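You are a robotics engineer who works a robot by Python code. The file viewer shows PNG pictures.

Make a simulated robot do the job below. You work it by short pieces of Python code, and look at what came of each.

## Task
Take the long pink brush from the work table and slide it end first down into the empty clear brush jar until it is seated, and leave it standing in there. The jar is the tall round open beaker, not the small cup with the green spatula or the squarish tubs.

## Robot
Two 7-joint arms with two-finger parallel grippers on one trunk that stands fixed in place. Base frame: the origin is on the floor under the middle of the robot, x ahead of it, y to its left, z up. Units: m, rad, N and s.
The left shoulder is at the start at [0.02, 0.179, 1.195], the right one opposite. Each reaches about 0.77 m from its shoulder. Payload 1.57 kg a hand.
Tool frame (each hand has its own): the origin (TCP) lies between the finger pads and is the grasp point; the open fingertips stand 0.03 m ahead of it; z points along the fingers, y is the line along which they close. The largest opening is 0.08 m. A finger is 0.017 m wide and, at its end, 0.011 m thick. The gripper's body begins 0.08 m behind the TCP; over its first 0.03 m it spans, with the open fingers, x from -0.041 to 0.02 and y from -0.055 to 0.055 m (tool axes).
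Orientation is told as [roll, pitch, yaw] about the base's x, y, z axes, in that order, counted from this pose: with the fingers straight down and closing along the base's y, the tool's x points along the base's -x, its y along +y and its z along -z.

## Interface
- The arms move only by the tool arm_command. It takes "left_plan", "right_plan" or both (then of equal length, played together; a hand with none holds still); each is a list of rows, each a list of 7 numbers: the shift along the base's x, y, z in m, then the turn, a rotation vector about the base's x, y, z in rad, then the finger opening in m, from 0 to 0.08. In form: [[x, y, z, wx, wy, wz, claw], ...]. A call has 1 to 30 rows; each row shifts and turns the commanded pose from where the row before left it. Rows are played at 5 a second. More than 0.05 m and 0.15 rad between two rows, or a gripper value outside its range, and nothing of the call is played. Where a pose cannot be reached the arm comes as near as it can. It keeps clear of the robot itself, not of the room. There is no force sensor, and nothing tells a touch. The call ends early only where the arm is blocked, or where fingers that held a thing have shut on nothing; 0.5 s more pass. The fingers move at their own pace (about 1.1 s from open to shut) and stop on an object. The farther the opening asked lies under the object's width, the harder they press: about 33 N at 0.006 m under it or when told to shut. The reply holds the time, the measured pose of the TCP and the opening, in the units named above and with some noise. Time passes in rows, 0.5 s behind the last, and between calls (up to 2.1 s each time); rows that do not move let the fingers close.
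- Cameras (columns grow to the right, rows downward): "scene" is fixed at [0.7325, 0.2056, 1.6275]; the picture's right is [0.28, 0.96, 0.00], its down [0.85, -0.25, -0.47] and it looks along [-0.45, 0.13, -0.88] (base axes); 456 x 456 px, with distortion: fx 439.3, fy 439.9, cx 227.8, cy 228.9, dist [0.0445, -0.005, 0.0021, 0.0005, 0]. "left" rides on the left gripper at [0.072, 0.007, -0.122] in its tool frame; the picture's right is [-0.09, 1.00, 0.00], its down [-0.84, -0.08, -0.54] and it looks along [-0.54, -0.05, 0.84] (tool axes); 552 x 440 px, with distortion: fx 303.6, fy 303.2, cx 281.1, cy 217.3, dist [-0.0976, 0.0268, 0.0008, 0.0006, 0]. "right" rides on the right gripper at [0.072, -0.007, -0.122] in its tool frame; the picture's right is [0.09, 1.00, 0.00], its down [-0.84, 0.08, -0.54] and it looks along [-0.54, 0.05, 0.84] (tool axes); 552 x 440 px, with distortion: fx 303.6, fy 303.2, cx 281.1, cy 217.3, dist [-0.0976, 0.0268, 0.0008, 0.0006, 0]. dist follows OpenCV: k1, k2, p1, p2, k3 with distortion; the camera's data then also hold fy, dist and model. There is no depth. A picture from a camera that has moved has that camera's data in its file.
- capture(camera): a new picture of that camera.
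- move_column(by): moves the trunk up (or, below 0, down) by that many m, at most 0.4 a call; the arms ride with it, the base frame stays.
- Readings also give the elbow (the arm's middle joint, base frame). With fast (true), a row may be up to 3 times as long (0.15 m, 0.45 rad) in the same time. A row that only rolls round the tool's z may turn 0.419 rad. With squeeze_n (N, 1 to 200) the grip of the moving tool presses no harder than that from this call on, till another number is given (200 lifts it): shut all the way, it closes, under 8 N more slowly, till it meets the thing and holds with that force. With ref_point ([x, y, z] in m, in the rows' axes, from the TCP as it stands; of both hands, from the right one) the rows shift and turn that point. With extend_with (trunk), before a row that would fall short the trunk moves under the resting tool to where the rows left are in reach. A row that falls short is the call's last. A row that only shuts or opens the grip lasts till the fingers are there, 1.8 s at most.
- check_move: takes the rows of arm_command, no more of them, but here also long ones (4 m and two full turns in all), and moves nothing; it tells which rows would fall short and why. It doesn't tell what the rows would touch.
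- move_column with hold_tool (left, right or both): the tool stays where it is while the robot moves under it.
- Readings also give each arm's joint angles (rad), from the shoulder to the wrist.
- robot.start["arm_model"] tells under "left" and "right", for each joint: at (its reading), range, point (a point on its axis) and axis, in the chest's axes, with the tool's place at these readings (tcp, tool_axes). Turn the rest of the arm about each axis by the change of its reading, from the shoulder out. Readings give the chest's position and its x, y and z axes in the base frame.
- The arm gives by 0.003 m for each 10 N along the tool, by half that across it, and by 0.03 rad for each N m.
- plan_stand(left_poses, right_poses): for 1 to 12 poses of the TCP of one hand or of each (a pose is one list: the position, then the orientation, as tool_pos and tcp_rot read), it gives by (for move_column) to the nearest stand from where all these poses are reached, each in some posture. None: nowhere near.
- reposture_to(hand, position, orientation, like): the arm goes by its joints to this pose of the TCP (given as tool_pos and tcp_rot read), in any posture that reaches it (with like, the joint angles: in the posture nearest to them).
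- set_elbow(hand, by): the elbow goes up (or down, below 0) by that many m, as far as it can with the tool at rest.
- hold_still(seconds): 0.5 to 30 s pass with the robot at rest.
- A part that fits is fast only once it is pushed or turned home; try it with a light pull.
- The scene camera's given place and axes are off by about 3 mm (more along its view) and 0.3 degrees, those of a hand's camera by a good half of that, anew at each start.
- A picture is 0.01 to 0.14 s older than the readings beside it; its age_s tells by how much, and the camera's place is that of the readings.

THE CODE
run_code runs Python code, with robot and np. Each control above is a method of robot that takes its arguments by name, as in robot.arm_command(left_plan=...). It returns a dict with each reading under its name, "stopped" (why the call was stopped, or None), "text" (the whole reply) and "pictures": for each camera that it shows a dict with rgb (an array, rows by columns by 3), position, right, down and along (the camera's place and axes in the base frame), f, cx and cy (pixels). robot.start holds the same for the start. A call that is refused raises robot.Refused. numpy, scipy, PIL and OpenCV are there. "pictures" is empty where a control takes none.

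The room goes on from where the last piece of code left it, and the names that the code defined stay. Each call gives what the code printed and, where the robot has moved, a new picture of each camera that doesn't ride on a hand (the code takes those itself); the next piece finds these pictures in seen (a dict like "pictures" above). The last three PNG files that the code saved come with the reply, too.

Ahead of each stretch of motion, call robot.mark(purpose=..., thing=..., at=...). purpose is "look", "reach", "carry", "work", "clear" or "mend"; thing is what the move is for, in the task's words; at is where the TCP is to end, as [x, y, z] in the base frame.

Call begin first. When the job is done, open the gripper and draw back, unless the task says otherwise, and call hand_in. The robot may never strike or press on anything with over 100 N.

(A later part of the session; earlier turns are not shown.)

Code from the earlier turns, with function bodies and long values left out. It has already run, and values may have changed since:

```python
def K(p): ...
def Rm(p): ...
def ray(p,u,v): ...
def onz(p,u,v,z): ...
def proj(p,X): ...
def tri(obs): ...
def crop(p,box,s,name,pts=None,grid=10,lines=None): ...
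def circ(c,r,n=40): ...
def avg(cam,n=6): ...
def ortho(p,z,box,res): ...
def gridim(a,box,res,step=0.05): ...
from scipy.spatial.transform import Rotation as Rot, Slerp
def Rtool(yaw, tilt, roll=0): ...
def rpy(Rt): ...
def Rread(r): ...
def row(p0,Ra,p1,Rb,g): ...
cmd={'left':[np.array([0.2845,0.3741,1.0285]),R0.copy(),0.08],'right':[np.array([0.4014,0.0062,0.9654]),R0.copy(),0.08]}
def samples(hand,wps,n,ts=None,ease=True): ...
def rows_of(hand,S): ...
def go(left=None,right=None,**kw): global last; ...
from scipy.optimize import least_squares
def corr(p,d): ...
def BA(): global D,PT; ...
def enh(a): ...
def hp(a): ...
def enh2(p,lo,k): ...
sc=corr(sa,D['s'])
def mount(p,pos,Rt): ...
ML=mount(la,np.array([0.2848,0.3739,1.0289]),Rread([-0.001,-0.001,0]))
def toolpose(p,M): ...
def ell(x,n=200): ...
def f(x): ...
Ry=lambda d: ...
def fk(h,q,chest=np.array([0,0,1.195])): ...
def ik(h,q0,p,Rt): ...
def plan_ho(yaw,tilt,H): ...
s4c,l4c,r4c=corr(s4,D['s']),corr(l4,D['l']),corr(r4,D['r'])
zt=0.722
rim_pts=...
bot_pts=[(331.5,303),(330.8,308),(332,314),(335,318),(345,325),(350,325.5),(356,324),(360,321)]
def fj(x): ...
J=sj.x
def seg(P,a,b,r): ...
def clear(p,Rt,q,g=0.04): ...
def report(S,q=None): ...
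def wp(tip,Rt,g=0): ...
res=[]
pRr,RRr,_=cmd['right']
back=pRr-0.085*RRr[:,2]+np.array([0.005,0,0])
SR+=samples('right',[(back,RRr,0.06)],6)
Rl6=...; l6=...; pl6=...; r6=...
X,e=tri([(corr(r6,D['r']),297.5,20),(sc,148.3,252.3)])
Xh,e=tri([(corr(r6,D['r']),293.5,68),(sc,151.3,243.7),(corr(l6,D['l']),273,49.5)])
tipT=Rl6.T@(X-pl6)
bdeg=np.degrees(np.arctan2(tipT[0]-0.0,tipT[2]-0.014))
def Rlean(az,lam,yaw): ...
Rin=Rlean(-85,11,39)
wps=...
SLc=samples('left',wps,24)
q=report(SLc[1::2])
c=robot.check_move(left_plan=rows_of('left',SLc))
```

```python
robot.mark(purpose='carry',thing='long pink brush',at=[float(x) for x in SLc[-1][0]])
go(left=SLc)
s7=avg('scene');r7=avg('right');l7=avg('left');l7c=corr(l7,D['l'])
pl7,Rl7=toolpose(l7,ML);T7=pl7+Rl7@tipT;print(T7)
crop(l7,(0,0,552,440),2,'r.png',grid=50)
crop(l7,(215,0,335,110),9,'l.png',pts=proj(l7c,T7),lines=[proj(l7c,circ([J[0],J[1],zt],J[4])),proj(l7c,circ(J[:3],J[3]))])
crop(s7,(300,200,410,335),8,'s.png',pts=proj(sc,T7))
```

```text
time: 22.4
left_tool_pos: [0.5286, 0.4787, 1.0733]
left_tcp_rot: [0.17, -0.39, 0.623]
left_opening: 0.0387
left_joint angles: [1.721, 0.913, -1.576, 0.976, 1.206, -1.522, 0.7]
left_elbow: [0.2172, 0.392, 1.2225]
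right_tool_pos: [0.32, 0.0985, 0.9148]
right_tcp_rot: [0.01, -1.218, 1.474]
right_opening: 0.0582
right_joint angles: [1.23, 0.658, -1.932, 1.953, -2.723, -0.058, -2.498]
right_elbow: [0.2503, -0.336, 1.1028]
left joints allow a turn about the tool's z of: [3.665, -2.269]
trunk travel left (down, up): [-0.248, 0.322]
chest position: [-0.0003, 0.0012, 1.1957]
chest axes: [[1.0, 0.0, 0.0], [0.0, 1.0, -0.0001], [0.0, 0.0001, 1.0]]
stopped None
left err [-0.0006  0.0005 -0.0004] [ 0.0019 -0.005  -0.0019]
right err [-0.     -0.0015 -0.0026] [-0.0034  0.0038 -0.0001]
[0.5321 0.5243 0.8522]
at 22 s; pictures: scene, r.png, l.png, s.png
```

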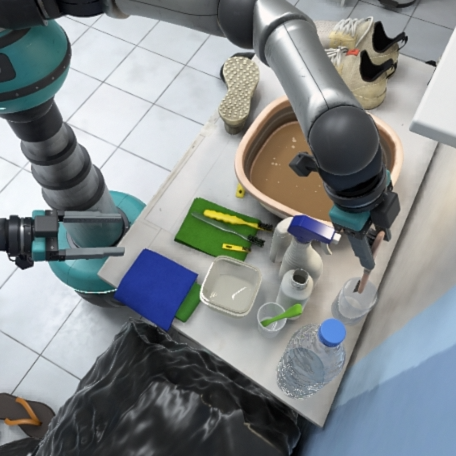

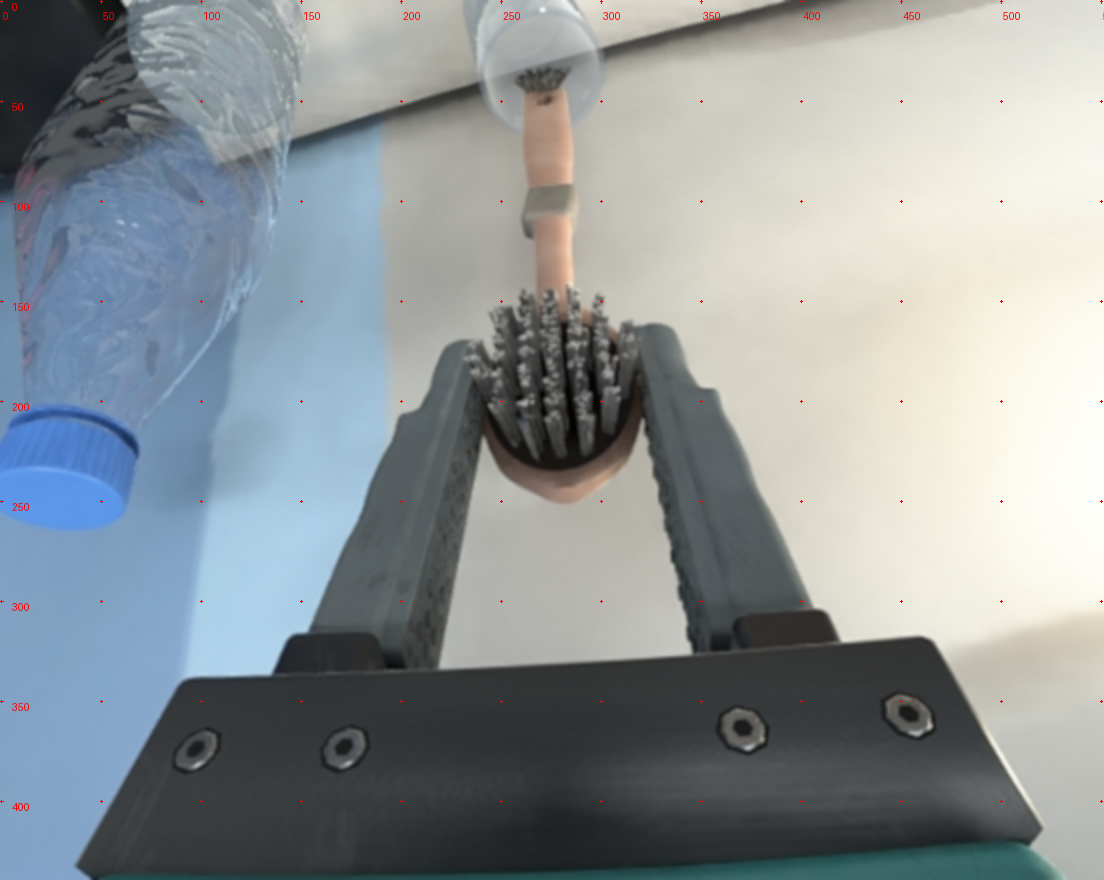

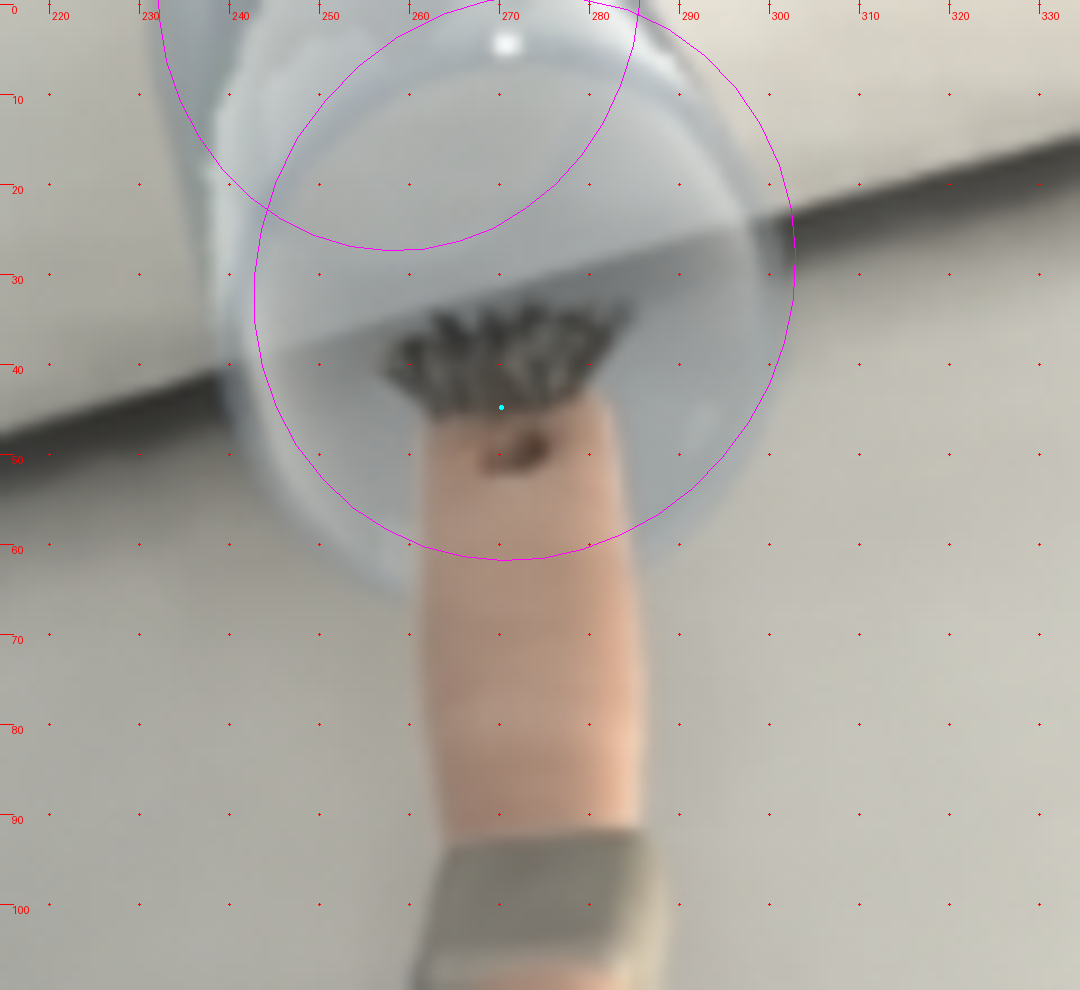

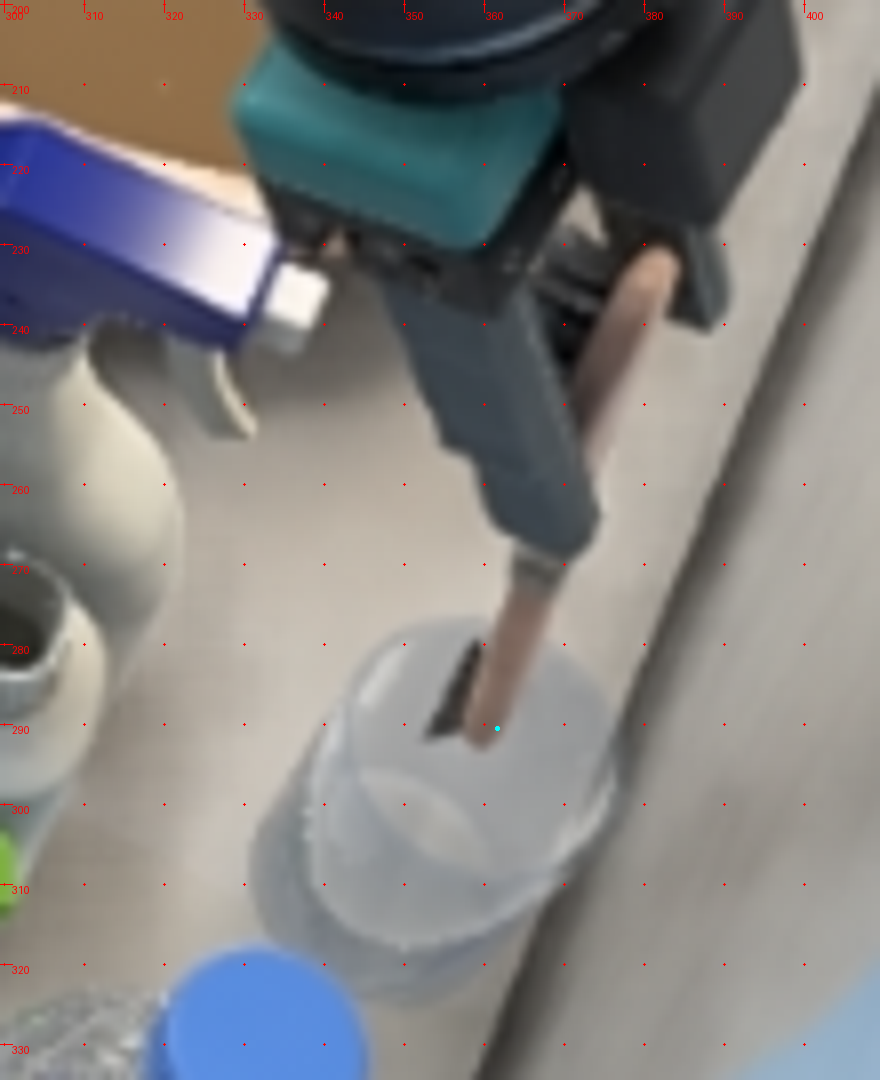

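```python
lr=[(238.5,40),(241,49),(247,58),(255,64),(260,66),(287,62),(294,55),(300,43),(302,32),(299,21),(294,13),(286,6.5),(270,3),(257,6),(246,14),(240,26)]
def fj2(x):
    r=[np.linalg.norm(onz(sc,u,v,x[2])[:2]-x[:2])-x[3] for u,v in rim_pts+[(345,298),(352,306),(361,309.5)]]
    r+=[np.linalg.norm(onz(l7c,u,v,x[2])[:2]-x[:2])-x[3] for u,v in lr]
    return np.array(r)*1000
s2=least_squares(fj2,J[:4]);print(s2.x,np.std(s2.fun));J2=s2.x
for zz in(0.72,0.725,0.73):
    print(zz,'outer base r',[round(np.linalg.norm(onz(sc,u,v,zz)[:2]-J2[:2]),4) for u,v in bot_pts],'floor edge r',[round(np.linalg.norm(onz(sc,u,v,zz)[:2]-J2[:2]),4) for u,v in[(345,295.5),(351,296.5),(356,300),(359.5,304),(361,308)]])
X,e=tri([(sc,359.6,292.7),(l7c,271.5,48)]);print('tip',X,e,Rl7.T@(X-pl7),tipT)
print('scene ray at z .85',onz(sc,359.6,292.7,0.85),'tuft',onz(sc,352.7,292,0.852))
print('cap',tri([(sc,333,330.5),(r4c,55.5,281),(l7c,27,250)]))
print('l4 base',[np.linalg.norm(onz(l4c,u,v,0.721)[:2]-J2[:2]) for u,v in[(207,285),(213,286)]],[np.linalg.norm(onz(l4c,207,288.7,z)[:2]-J2[:2]) for z in (0.721,0.724,0.727)])
crop(r7,(0,0,552,440),2,'r.png',grid=50,pts=proj(corr(r7,D['r']),T7),lines=[proj(corr(r7,D['r']),circ(J2[:3],J2[3]))])
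```

```text
[0.5302 0.5265 0.8354 0.0324] 0.7349374607859849
0.72 outer base r [np.float64(0.0322), np.float64(0.0305), np.float64(0.0295), np.float64(0.0279), np.float64(0.03), np.float64(0.0312), np.float64(0.0331), np.float64(0.0348)] floor edge r [np.float64(0.0345), np.float64(0.036), np.float64(0.0355), np.float64(0.0356), np.float64(0.0346)]
0.725 outer base r [np.float64(0.0324), np.float64(0.0314), np.float64(0.031), np.float64(0.0297), np.float64(0.0316), np.float64(0.0323), np.float64(0.0335), np.float64(0.0345)] floor edge r [np.float64(0.0326), np.float64(0.0338), np.float64(0.0332), np.float64(0.0335), np.float64(0.0327)]
0.73 outer base r [np.float64(0.0327), np.float64(0.0324), np.float64(0.0326), np.float64(0.0316), np.float64(0.0333), np.float64(0.0335), np.float64(0.034), np.float64(0.0343)] floor edge r [np.float64(0.0308), np.float64(0.0316), np.float64(0.031), np.float64(0.0314), np.float64(0.0309)]
tip [0.5341 0.5237 0.8508] [array([ 2. , -0.8]), array([-3.2, -2.4])] [ 0.0584 -0.0054  0.2194] [ 0.059  -0.0034  0.2179]
scene ray at z .85 [0.5342 0.5199 0.85  ] tuft [0.53   0.5075 0.852 ]
cap (array([0.6255, 0.3821, 1.0575]), [array([0.7, 0.5]), array([0.3, 0.5]), array([-1. , -1.7])])
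l4 base [np.float64(0.02600824484859719), np.float64(0.026877360266937683)] [np.float64(0.018471695771433528), np.float64(0.020118835499309175), np.float64(0.021806670315490103)]
at 22 s; pictures: r.png
```

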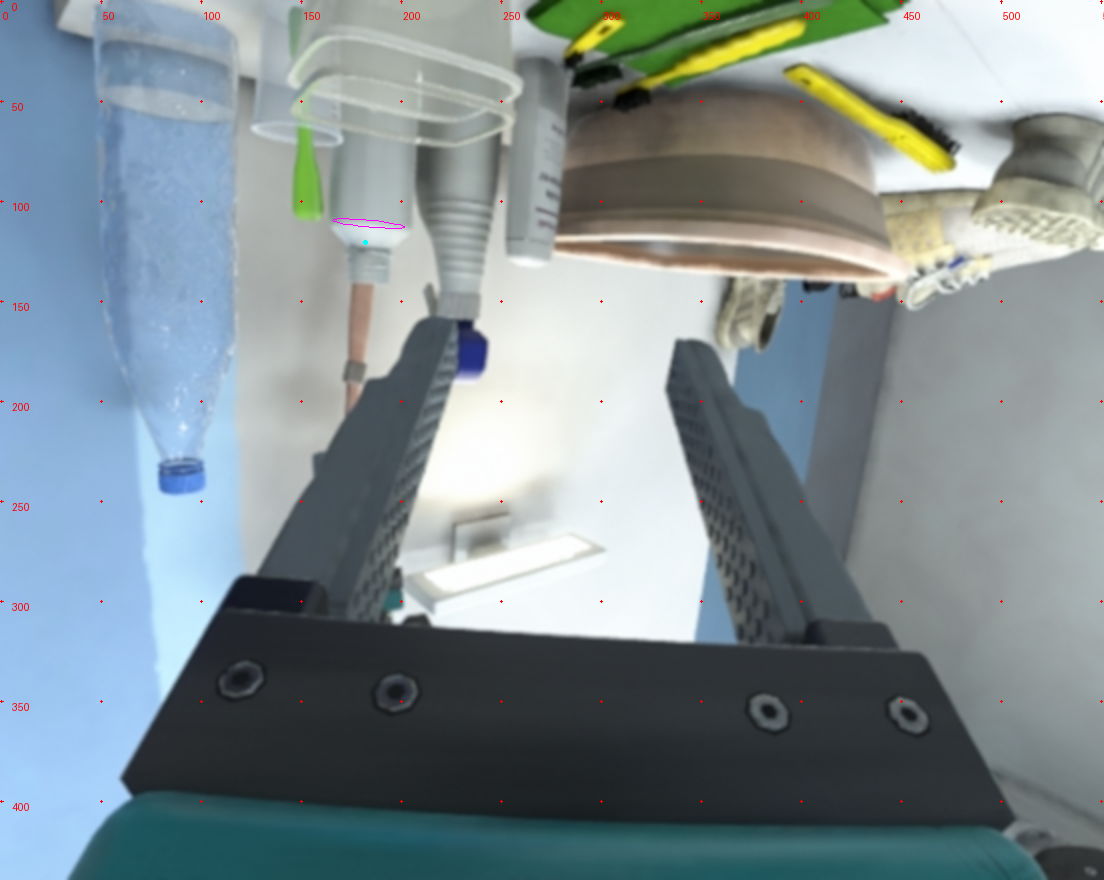

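```python
off=np.array([0.0025,0.001,-0.001])
Jc=np.array([0.530,0.527,0]);az=-80;dv=np.array([np.cos(np.radians(az)),np.sin(np.radians(az)),0])
Rf=Rlean(az,13,38)
wps=[wp(Jc+[0,0,0.80]-0.002*dv-off,Rlean(-82,11,38.5)),wp(Jc+[0,0,0.730]-0.007*dv-off,Rf)]
S=samples('left',wps,13)
q=report(S[::3])
c=robot.check_move(left_plan=rows_of('left',S));print(c['text'])
if 'every row' in c['text']:
    robot.mark(purpose='work',thing='long pink brush into the brush jar',at=[float(x) for x in S[-1][0]])
    go(left=S)
    s8=avg('scene');l8=avg('left');l8c=corr(l8,D['l'])
    pl8,Rl8=toolpose(l8,ML);T8=pl8+Rl8@tipT;print(T8)
    crop(l8,(0,0,552,440),2,'r.png',grid=50)
    crop(l8,(210,0,370,160),7,'l.png',pts=proj(l8c,T8),lines=[proj(l8c,circ([J2[0],J2[1],zt],0.03)),proj(l8c,circ(J2[:3],J2[3]))])
    crop(s8,(300,220,410,345),8,'s.png',pts=proj(sc,T8))
```

```text
[0.53  0.522 0.847] [('wall', 0.036), ('shelf', 0.042), ('spray', 0.045)] 0.0 [ 1.71  0.91 -1.58  0.96  1.21 -1.52  0.7 ]
[0.528 0.527 0.821] [('wall', 0.034), ('shelf', 0.042), ('spray', 0.043)] 0.0 [ 1.66  0.92 -1.58  0.96  1.21 -1.47  0.7 ]
[0.527 0.528 0.785] [('spray', 0.027), ('wall', 0.034), ('trig', 0.05)] 0.0 [ 1.59  0.92 -1.6   0.96  1.21 -1.39  0.72]
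[0.526 0.531 0.751] [('spray', 0.017), ('wall', 0.032), ('trig', 0.041)] 0.0 [ 1.52  0.91 -1.61  0.95  1.2  -1.33  0.75]
[0.526 0.533 0.731] [('spray', 0.02), ('trig', 0.031), ('wall', 0.031)] 0.0 [ 1.48  0.89 -1.63  0.94  1.18 -1.29  0.77]
every row is in reach
time: 25.5
left_tool_pos: [0.5289, 0.4821, 0.9499]
left_tcp_rot: [0.214, -0.379, 0.589]
left_opening: 0.0387
left_joint angles: [1.491, 0.895, -1.639, 0.949, 1.19, -1.285, 0.773]
left_elbow: [0.2219, 0.3897, 1.1775]
right_tool_pos: [0.32, 0.0985, 0.9148]
right_tcp_rot: [0.01, -1.218, 1.474]
right_opening: 0.0582
right_joint angles: [1.23, 0.658, -1.932, 1.953, -2.723, -0.058, -2.498]
right_elbow: [0.2505, -0.3348, 1.1038]
left joints allow a turn about the tool's z of: [3.84, -2.269]
trunk travel left (down, up): [-0.248, 0.322]
chest position: [-0.0004, 0.0012, 1.1956]
chest axes: [[1.0, 0.0, 0.0001], [0.0, 1.0, -0.0001], [-0.0001, 0.0001, 1.0]]
stopped None
left err [-0.0011 -0.001  -0.0013] [-0.0027  0.0012 -0.0043]
right err [-0.     -0.0015 -0.0026] [-0.0034  0.0038 -0.0001]
[0.5262 0.5314 0.7336]
at 25 s; pictures: scene, r.png, l.png, s.png
```

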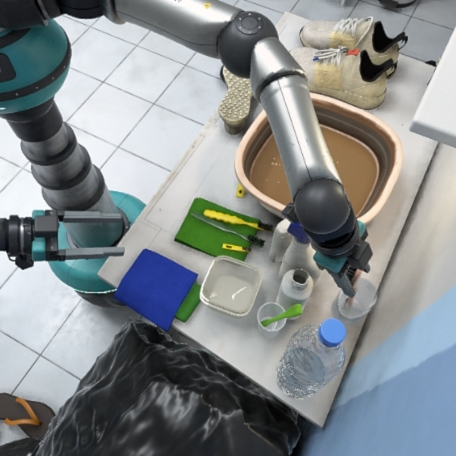

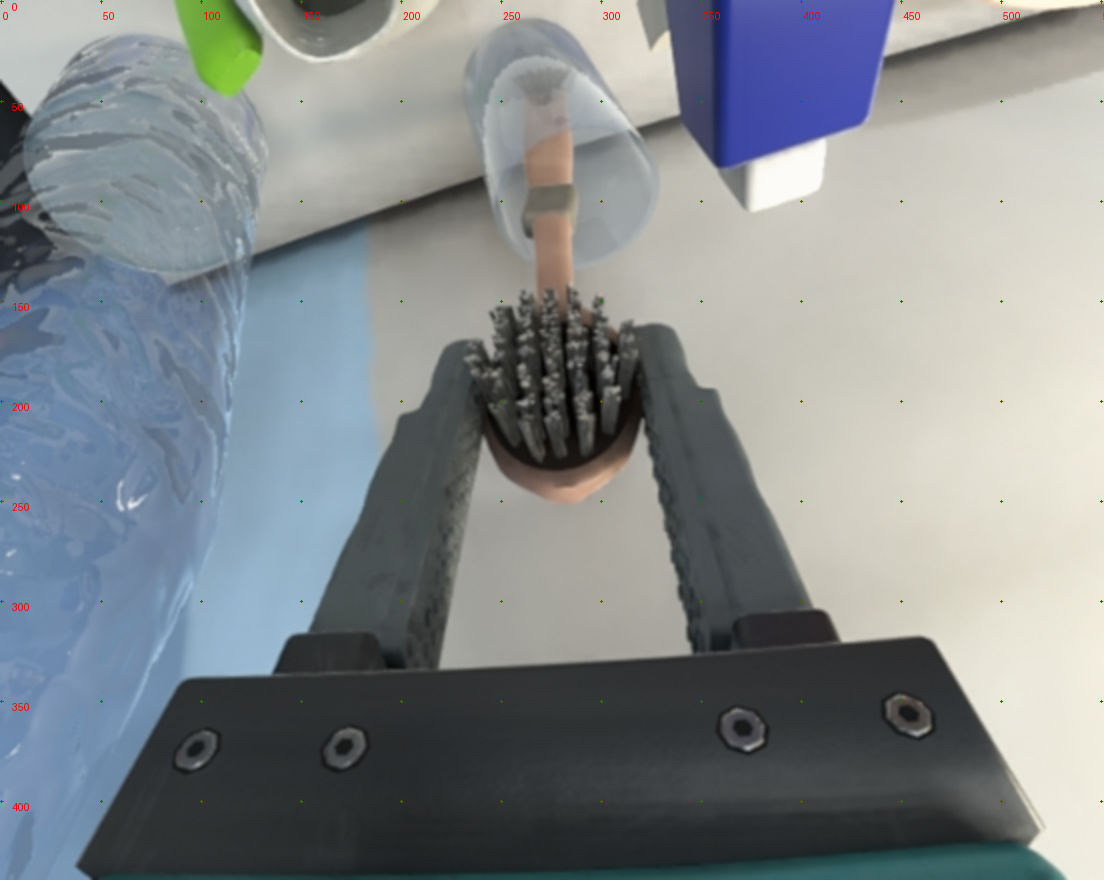

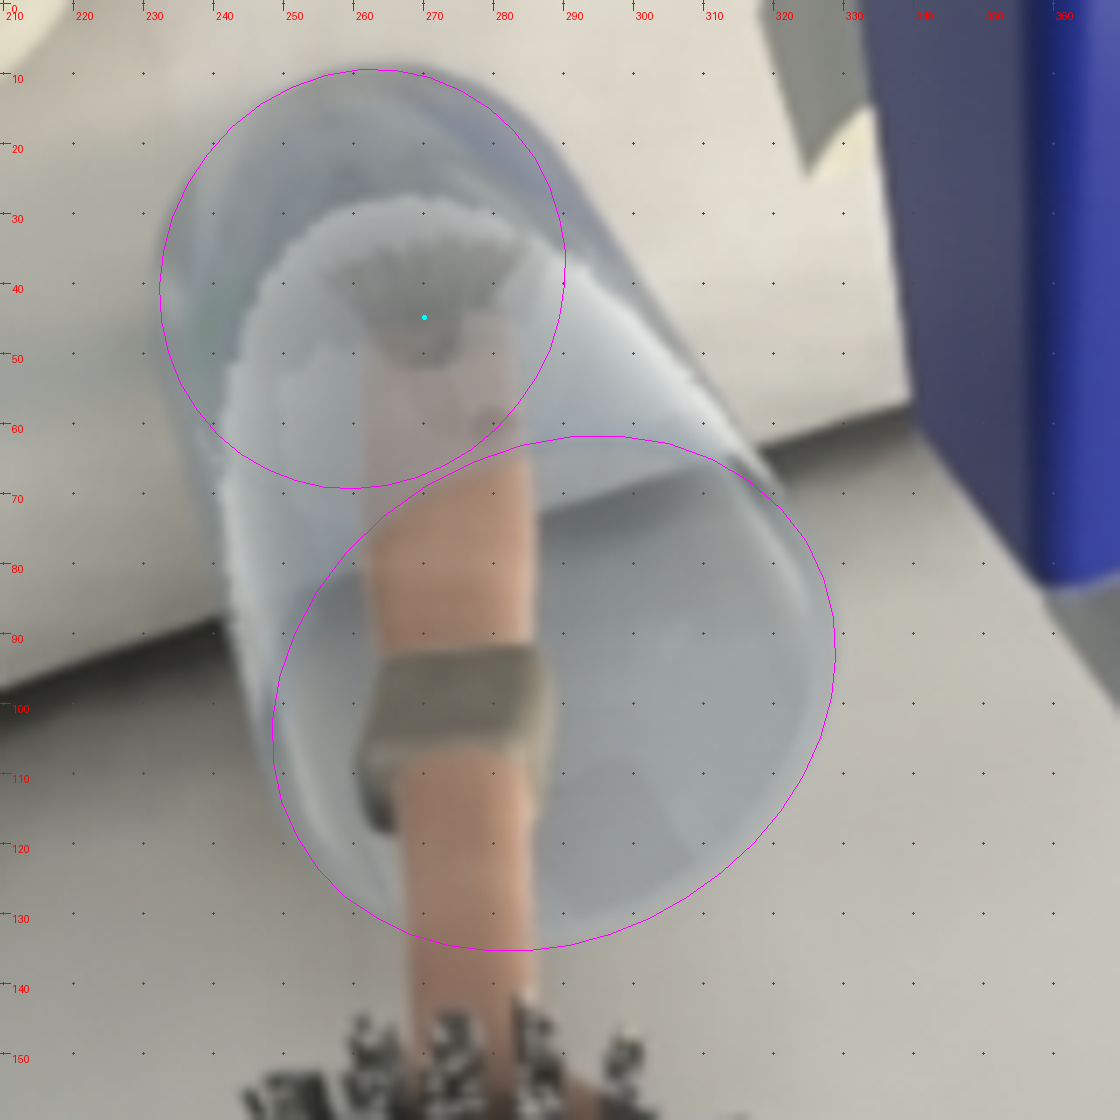

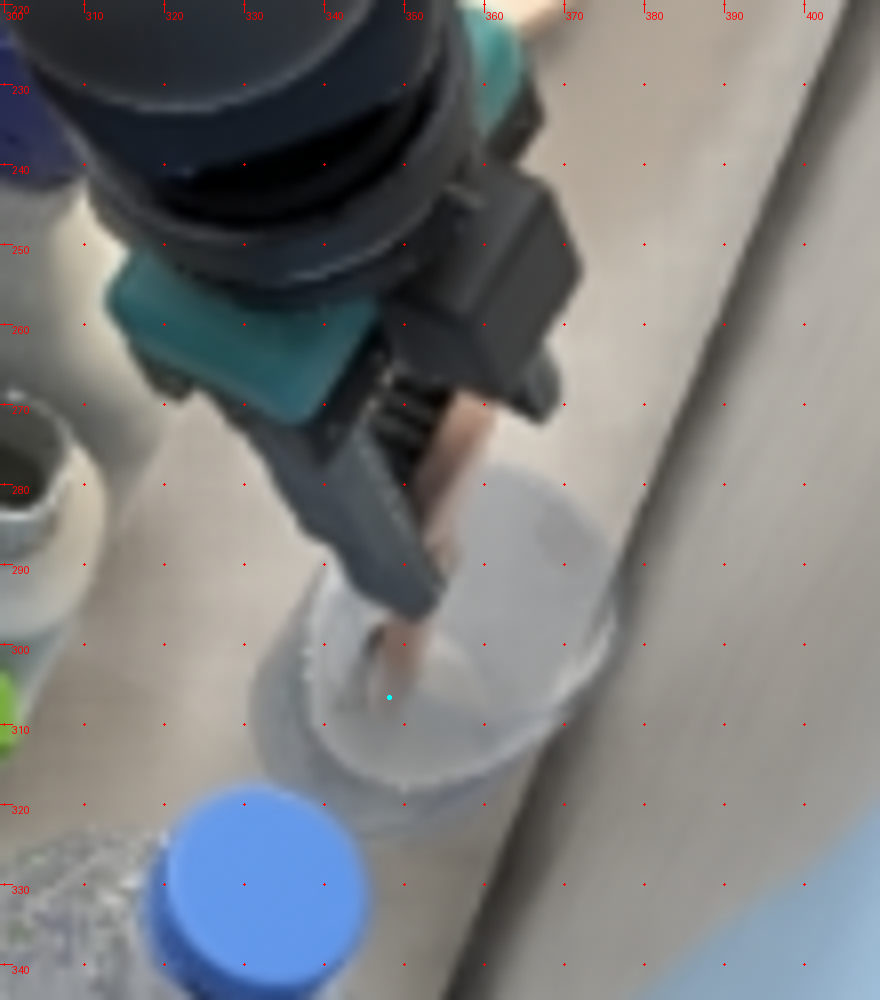

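```python
S=samples('left',[wp(Jc+[0,0,0.7225]-0.007*dv-off,Rlean(az,14,38))],4)
robot.mark(purpose='work',thing='long pink brush into the brush jar',at=[float(x) for x in S[-1][0]])
go(left=S)
s9=avg('scene');l9=avg('left');l9c=corr(l9,D['l'])
pl9,Rl9=toolpose(l9,ML);T9=pl9+Rl9@tipT;print(T9,np.array(last['left_tool_pos'])+Rread(last['left_tcp_rot'])@tipT)
crop(l9,(190,0,370,270),5,'l.png',pts=proj(l9c,T9),lines=[proj(l9c,circ([J2[0],J2[1],zt],0.03)),proj(l9c,circ(J2[:3],J2[3]))])
crop(s9,(300,220,410,345),8,'s.png',pts=proj(sc,T9))
dd=dict(l9);dd['rgb']=np.clip(128+3*(l9['rgb'].astype(float)-l8['rgb']),0,255).astype(np.uint8);crop(dd,(190,0,370,270),4,'r.png')
```

```text
time: 26.6
left_tool_pos: [0.5303, 0.4788, 0.9487]
left_tcp_rot: [0.238, -0.394, 0.583]
left_opening: 0.0387
left_joint angles: [1.485, 0.885, -1.646, 0.962, 1.162, -1.286, 0.805]
left_elbow: [0.2241, 0.3881, 1.1735]
right_tool_pos: [0.3195, 0.0979, 0.915]
right_tcp_rot: [0.01, -1.22, 1.476]
right_opening: 0.0582
right_joint angles: [1.23, 0.658, -1.932, 1.953, -2.723, -0.058, -2.498]
right_elbow: [0.2505, -0.3348, 1.1038]
left joints allow a turn about the tool's z of: [3.84, -2.269]
trunk travel left (down, up): [-0.248, 0.322]
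chest position: [-0.0011, -0.0003, 1.1954]
chest axes: [[1.0, 0.0, 0.0007], [0.0, 1.0, 0.0007], [-0.0007, -0.0007, 1.0]]
stopped None
left err [-0.0003 -0.0006  0.0059] [ 0.0069 -0.002  -0.0013]
right err [-0.0005 -0.0021 -0.0024] [-0.0014  0.0036  0.0019]
[0.5283 0.5334 0.7319] [0.5265 0.5339 0.7297]
at 27 s; pictures: scene, l.png, s.png, r.png
```

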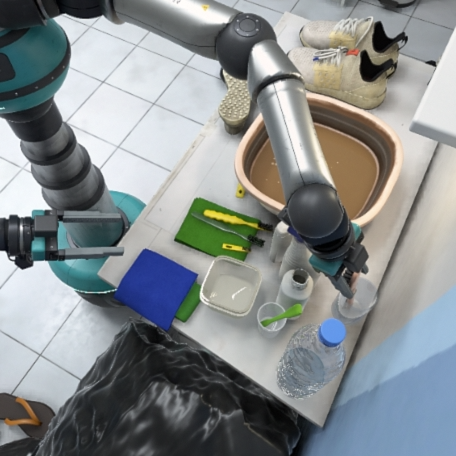

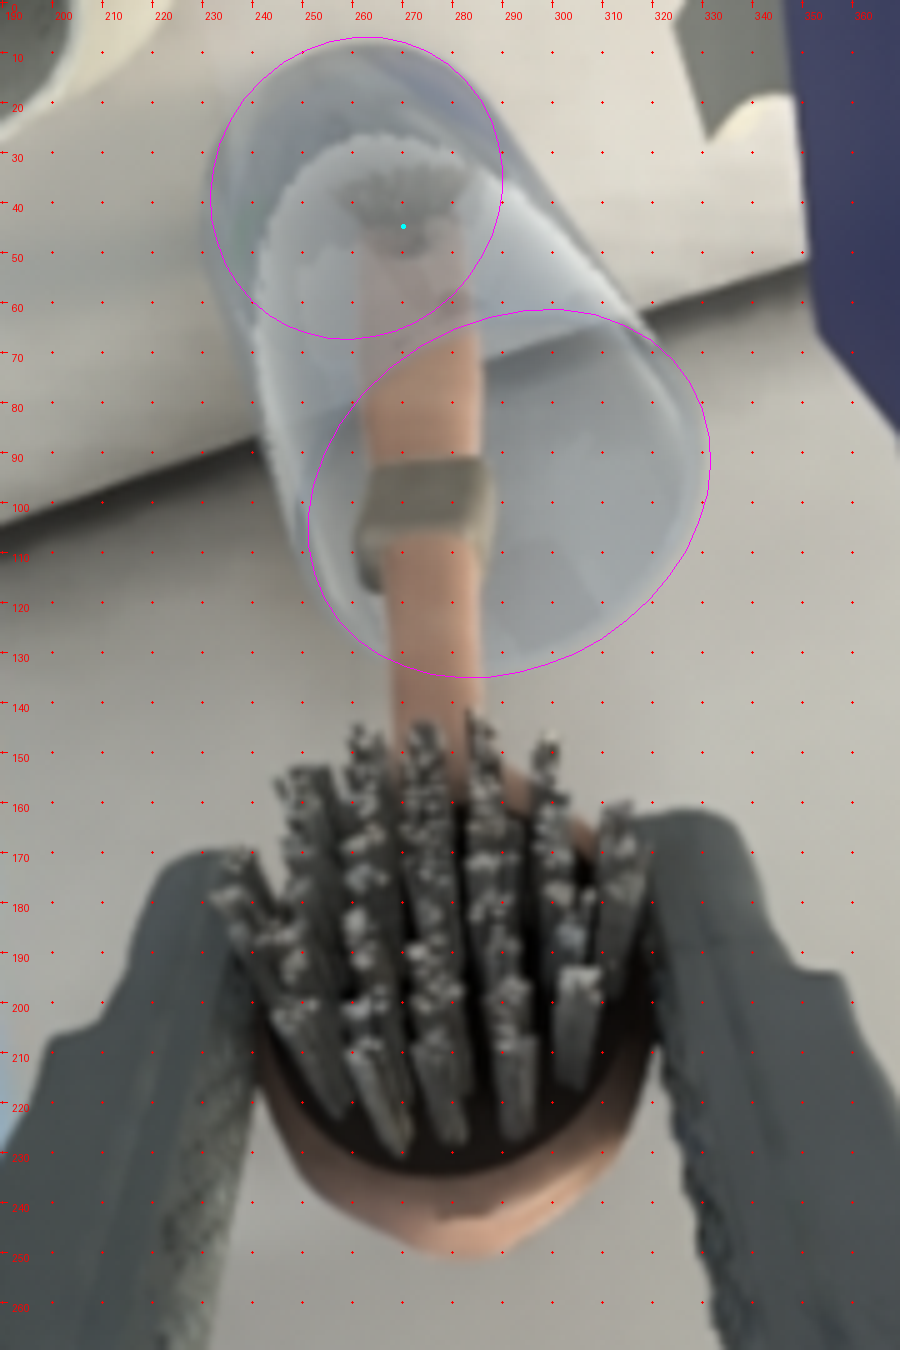

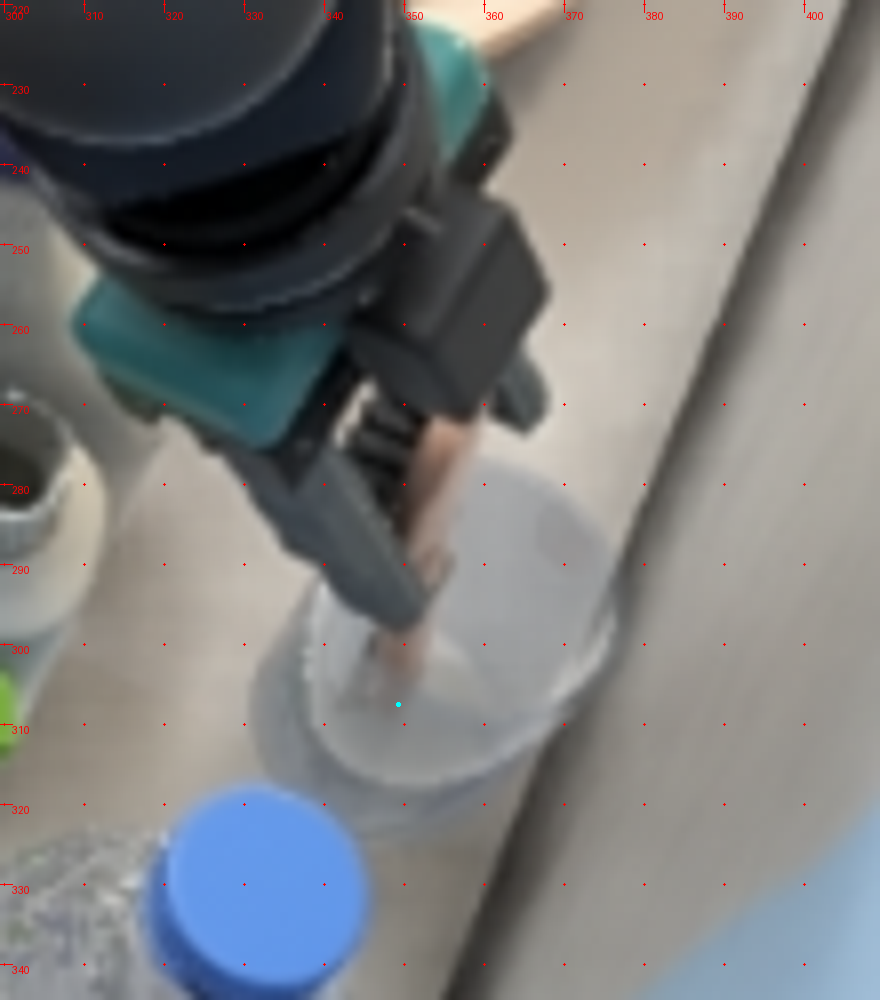

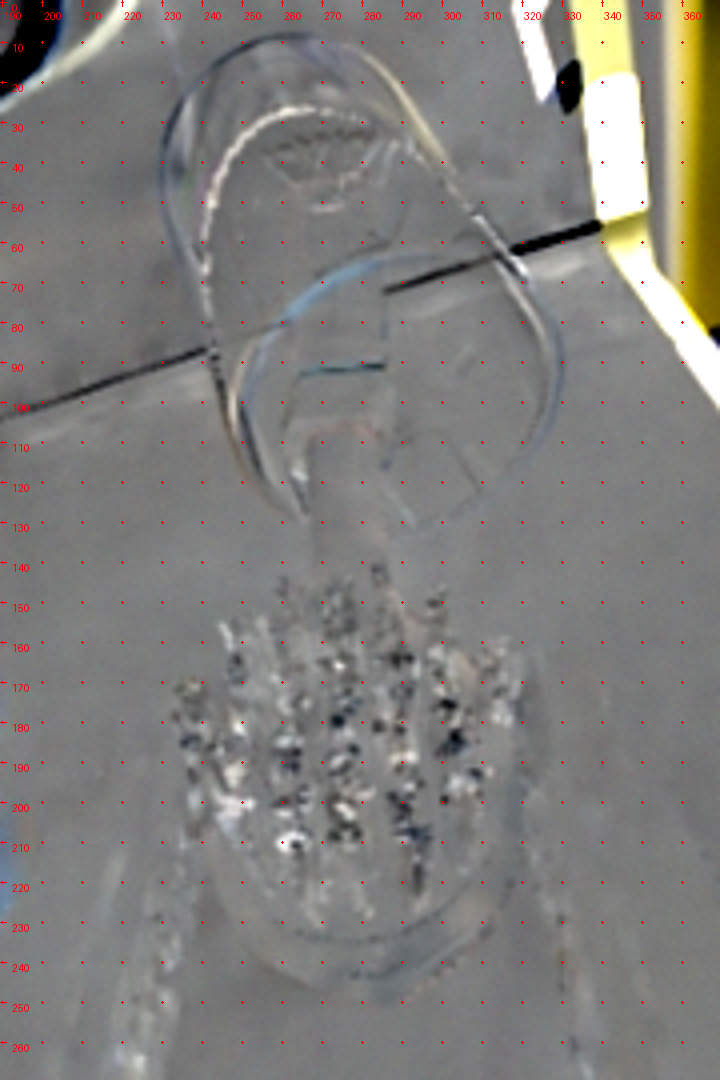

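```python
pc,Rc_,_=cmd['left'];p1=pc+[0,0,0.006]
report([(p1,Rc_,0.062)])
robot.mark(purpose='clear',thing='long pink brush',at=[float(x) for x in p1])
go(left=[(pc+[0,0,0.004],Rc_,0.0),(p1,Rc_,0.0),(p1,Rc_,0.046),(p1,Rc_,0.062)])
s10=avg('scene');l10=avg('left');l10c=corr(l10,D['l'])
crop(l10,(170,0,390,280),4,'l.png',lines=[proj(l10c,circ(J2[:3],J2[3]))])
crop(s10,(300,220,410,345),8,'s.png')
```

```text
[0.526 0.533 0.73 ] [('spray', 0.021), ('trig', 0.03), ('water', 0.03)] 0.0 [ 1.49  0.88 -1.64  0.96  1.17 -1.29  0.8 ]
time: 27.9
left_tool_pos: [0.5308, 0.4791, 0.9476]
left_tcp_rot: [0.233, -0.391, 0.586]
left_opening: 0.0626
left_joint angles: [1.484, 0.89, -1.642, 0.967, 1.166, -1.286, 0.801]
left_elbow: [0.2249, 0.3912, 1.1788]
right_tool_pos: [0.32, 0.0985, 0.9149]
right_tcp_rot: [0.012, -1.22, 1.476]
right_opening: 0.0582
right_joint angles: [1.23, 0.658, -1.932, 1.953, -2.723, -0.058, -2.498]
right_elbow: [0.2497, -0.3356, 1.1038]
left joints allow a turn about the tool's z of: [3.84, -2.269]
trunk travel left (down, up): [-0.248, 0.322]
chest position: [0.0004, -0.0003, 1.1966]
chest axes: [[1.0, 0.0, 0.0], [0.0, 1.0, 0.0], [0.0, 0.0, 1.0]]
stopped None
left err [ 0.0002 -0.0003 -0.0012] [ 0.0014 -0.002  -0.0002]
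right err [-0.     -0.0015 -0.0025] [-0.0013  0.0043  0.0037]
at 28 s; pictures: scene, l.png, s.png
```

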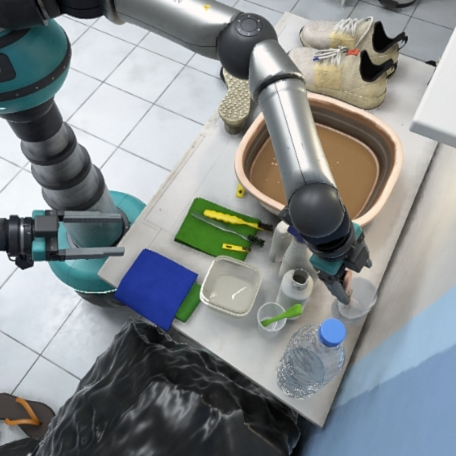

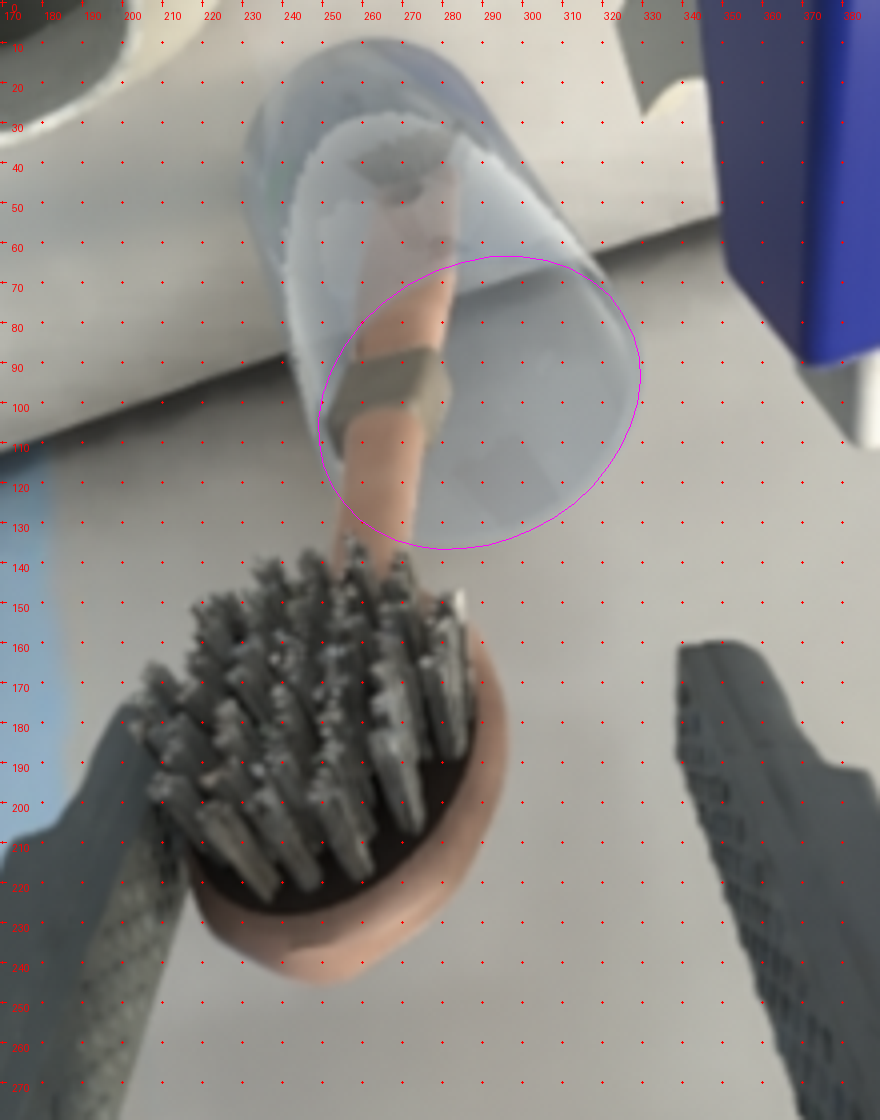

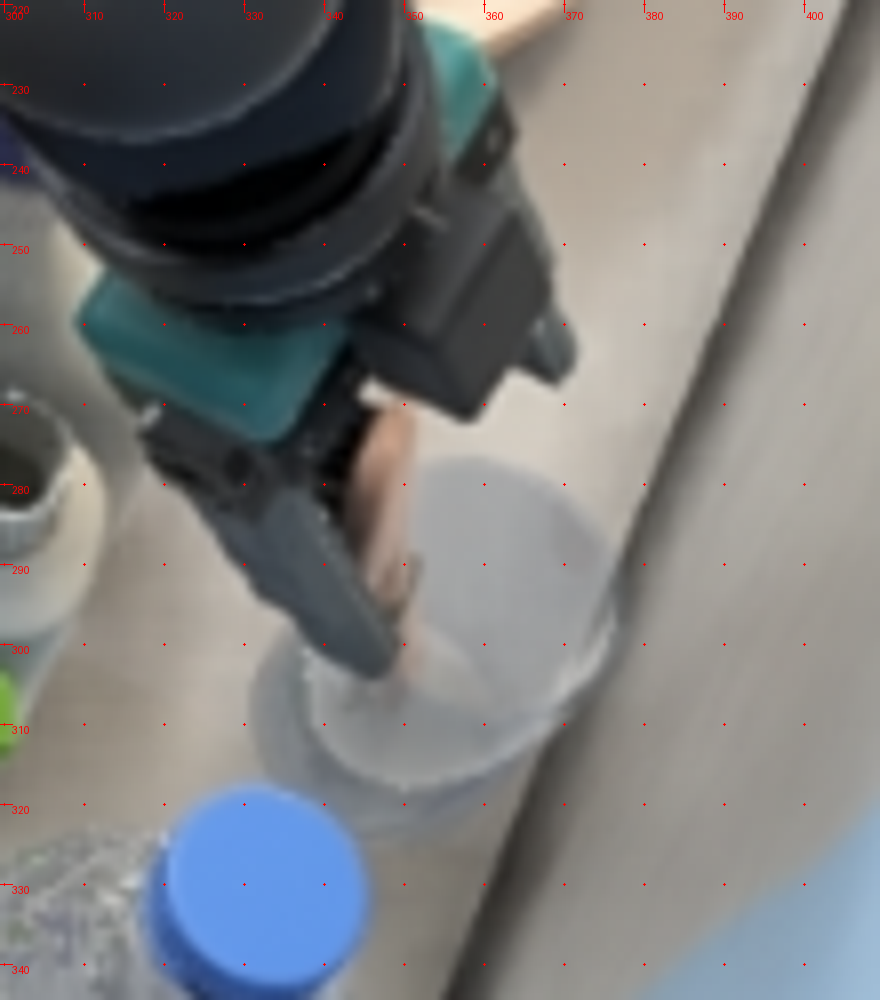

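```python
report([(p1,Rc_,0.08)])
go(left=[(p1,Rc_,0.071),(p1,Rc_,0.08)])
s11=avg('scene');l11=avg('left');l11c=corr(l11,D['l'])
crop(l11,(150,0,400,280),4,'l.png',lines=[proj(l11c,circ(J2[:3],J2[3]))])
crop(s11,(300,220,410,345),8,'s.png')
```

```text
[0.526 0.533 0.73 ] [('spray', 0.021), ('water', 0.022), ('trig', 0.03)] 0.0 [ 1.49  0.88 -1.64  0.96  1.17 -1.29  0.8 ]
time: 28.9
left_tool_pos: [0.5309, 0.479, 0.9477]
left_tcp_rot: [0.233, -0.391, 0.586]
left_opening: 0.0801
left_joint angles: [1.484, 0.89, -1.642, 0.967, 1.166, -1.286, 0.801]
left_elbow: [0.2249, 0.3912, 1.1788]
right_tool_pos: [0.32, 0.0985, 0.9148]
right_tcp_rot: [0.012, -1.22, 1.474]
right_opening: 0.0582
right_joint angles: [1.23, 0.658, -1.932, 1.953, -2.723, -0.058, -2.498]
right_elbow: [0.2477, -0.3356, 1.1013]
left joints allow a turn about the tool's z of: [3.84, -2.269]
trunk travel left (down, up): [-0.248, 0.322]
chest position: [0.0004, -0.0003, 1.1966]
chest axes: [[1.0, 0.0, 0.0], [0.0, 1.0, 0.0], [0.0, 0.0, 1.0]]
stopped None
left err [ 0.0003 -0.0004 -0.0011] [ 0.0014 -0.002  -0.0002]
right err [-0.     -0.0015 -0.0026] [-0.0013  0.0043  0.0017]
at 29 s; pictures: scene, l.png, s.png
```

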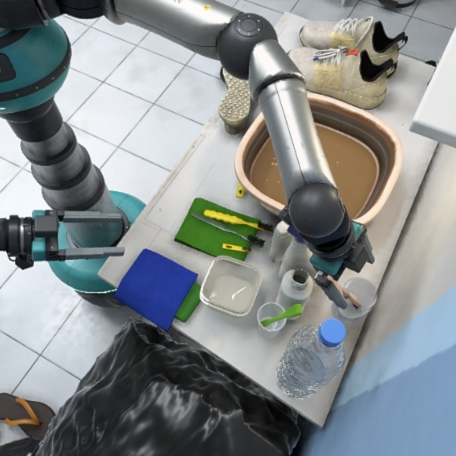

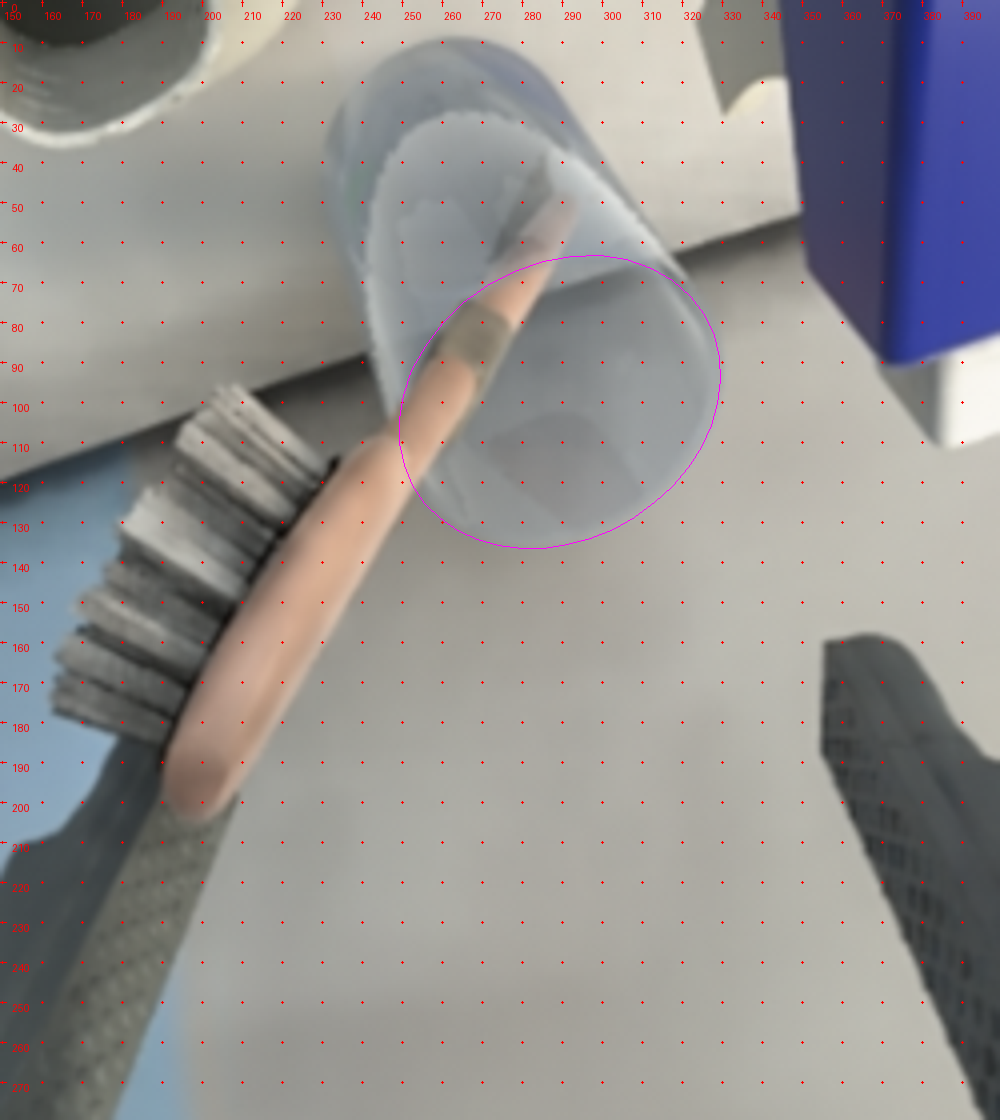

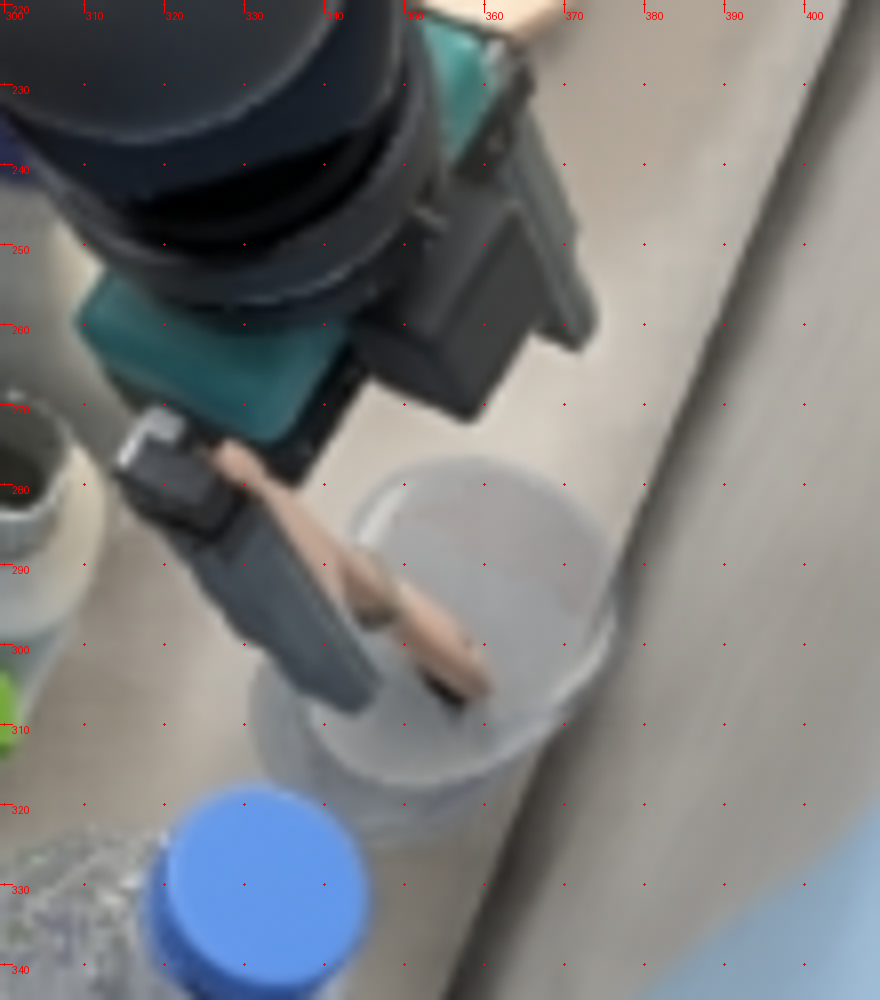

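```python
Xt,e=tri([(sc,359.5,306),(l11c,291,50)]);print(Xt,e)
Xe,e=tri([(sc,327.5,275.5),(l11c,197,200)]);print(Xe,e)
v=Xe-Xt;print(np.linalg.norm(v),np.degrees(np.arccos(v[2]/np.linalg.norm(v))),np.degrees(np.arctan2(v[1],v[0])))
pl,Rl=toolpose(l11,ML);print(Rl.T@(Xe-pl),Rl.T@(Xe-v/np.linalg.norm(v)*0.033-pl))
pa=p1+Rc_@[-0.007,0.002,-0.03];pb=p1+Rc_@[-0.012,0.008,-0.075];pe=np.array([0.43,0.38,1.09])
S=samples('left',[(pa,Rc_,0.08),(pb,Rc_,0.08),(pe,Rtool(30,18),0.08)],14)
report(S)
print(robot.check_move(left_plan=rows_of('left',S))['text'])
```

```text
[0.5258 0.5647 0.7112] [array([ 0.5, -0.4]), array([-1.3, -0.5])]
[0.5223 0.4365 0.9635] [array([-0.2,  0.1]), array([0.7, 0.3])]
0.28306783353521986 26.94450388843709 -91.56771512054121
[ 0.0232 -0.026  -0.0295] [ 0.0265 -0.0211  0.003 ]
[0.526 0.531 0.737] [('spray', 0.019), ('water', 0.021), ('wall', 0.032)] 0.0 [ 1.5   0.89 -1.64  0.97  1.17 -1.31  0.8 ]
[0.526 0.529 0.748] [('spray', 0.018), ('water', 0.021), ('wall', 0.034)] 0.0 [ 1.52  0.9  -1.64  0.99  1.17 -1.33  0.8 ]
[0.525 0.526 0.762] [('spray', 0.019), ('water', 0.022), ('wall', 0.037)] 0.0 [ 1.55  0.9  -1.63  1.02  1.17 -1.37  0.81]
[0.523 0.522 0.779] [('water', 0.023), ('spray', 0.023), ('wall', 0.041)] 0.0 [ 1.59  0.92 -1.63  1.05  1.17 -1.41  0.81]
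[0.519 0.518 0.797] [('water', 0.025), ('spray', 0.031), ('trig', 0.04)] 0.0 [ 1.62  0.93 -1.62  1.09  1.17 -1.46  0.82]
[0.514 0.511 0.811] [('spray', 0.028), ('water', 0.029), ('trig', 0.034)] 0.0 [ 1.65  0.95 -1.62  1.15  1.17 -1.5   0.84]
[0.507 0.501 0.824] [('spray', 0.021), ('sbody', 0.022), ('trig', 0.025)] 0.0 [ 1.68  0.98 -1.61  1.22  1.18 -1.54  0.85]
[0.499 0.486 0.835] [('sbody', 0.007), ('spray', 0.014), ('trig', 0.015)] 0.0 [ 1.7   1.02 -1.59  1.3   1.2  -1.58  0.87]
[0.489 0.468 0.845] [('sbody', -0.007), ('white', 0.004), ('trig', 0.008)] 0.0 [ 1.73  1.07 -1.57  1.39  1.23 -1.61  0.9 ]
[0.478 0.448 0.852] [('sbody', -0.015), ('white', -0.01), ('trig', 0.009)] 0.0 [ 1.74  1.11 -1.55  1.49  1.27 -1.64  0.92]
[0.467 0.428 0.858] [('white', -0.015), ('sbody', -0.011), ('trig', 0.012)] 0.0 [ 1.76  1.16 -1.53  1.57  1.31 -1.65  0.94]
[0.457 0.41  0.861] [('white', -0.009), ('sbody', -0.001), ('trig', 0.016)] 0.0 [ 1.76  1.2  -1.52  1.65  1.35 -1.66  0.96]
[0.448 0.394 0.863] [('white', 0.004), ('sbody', 0.01), ('spray', 0.019)] 0.0 [ 1.77  1.24 -1.5   1.71  1.39 -1.66  0.97]
[0.441 0.383 0.864] [('white', 0.015), ('sbody', 0.02), ('spray', 0.021)] 0.0 [ 1.77  1.26 -1.49  1.75  1.41 -1.65  0.98]
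every row is in reach
at 29 s; pictures: scene
```

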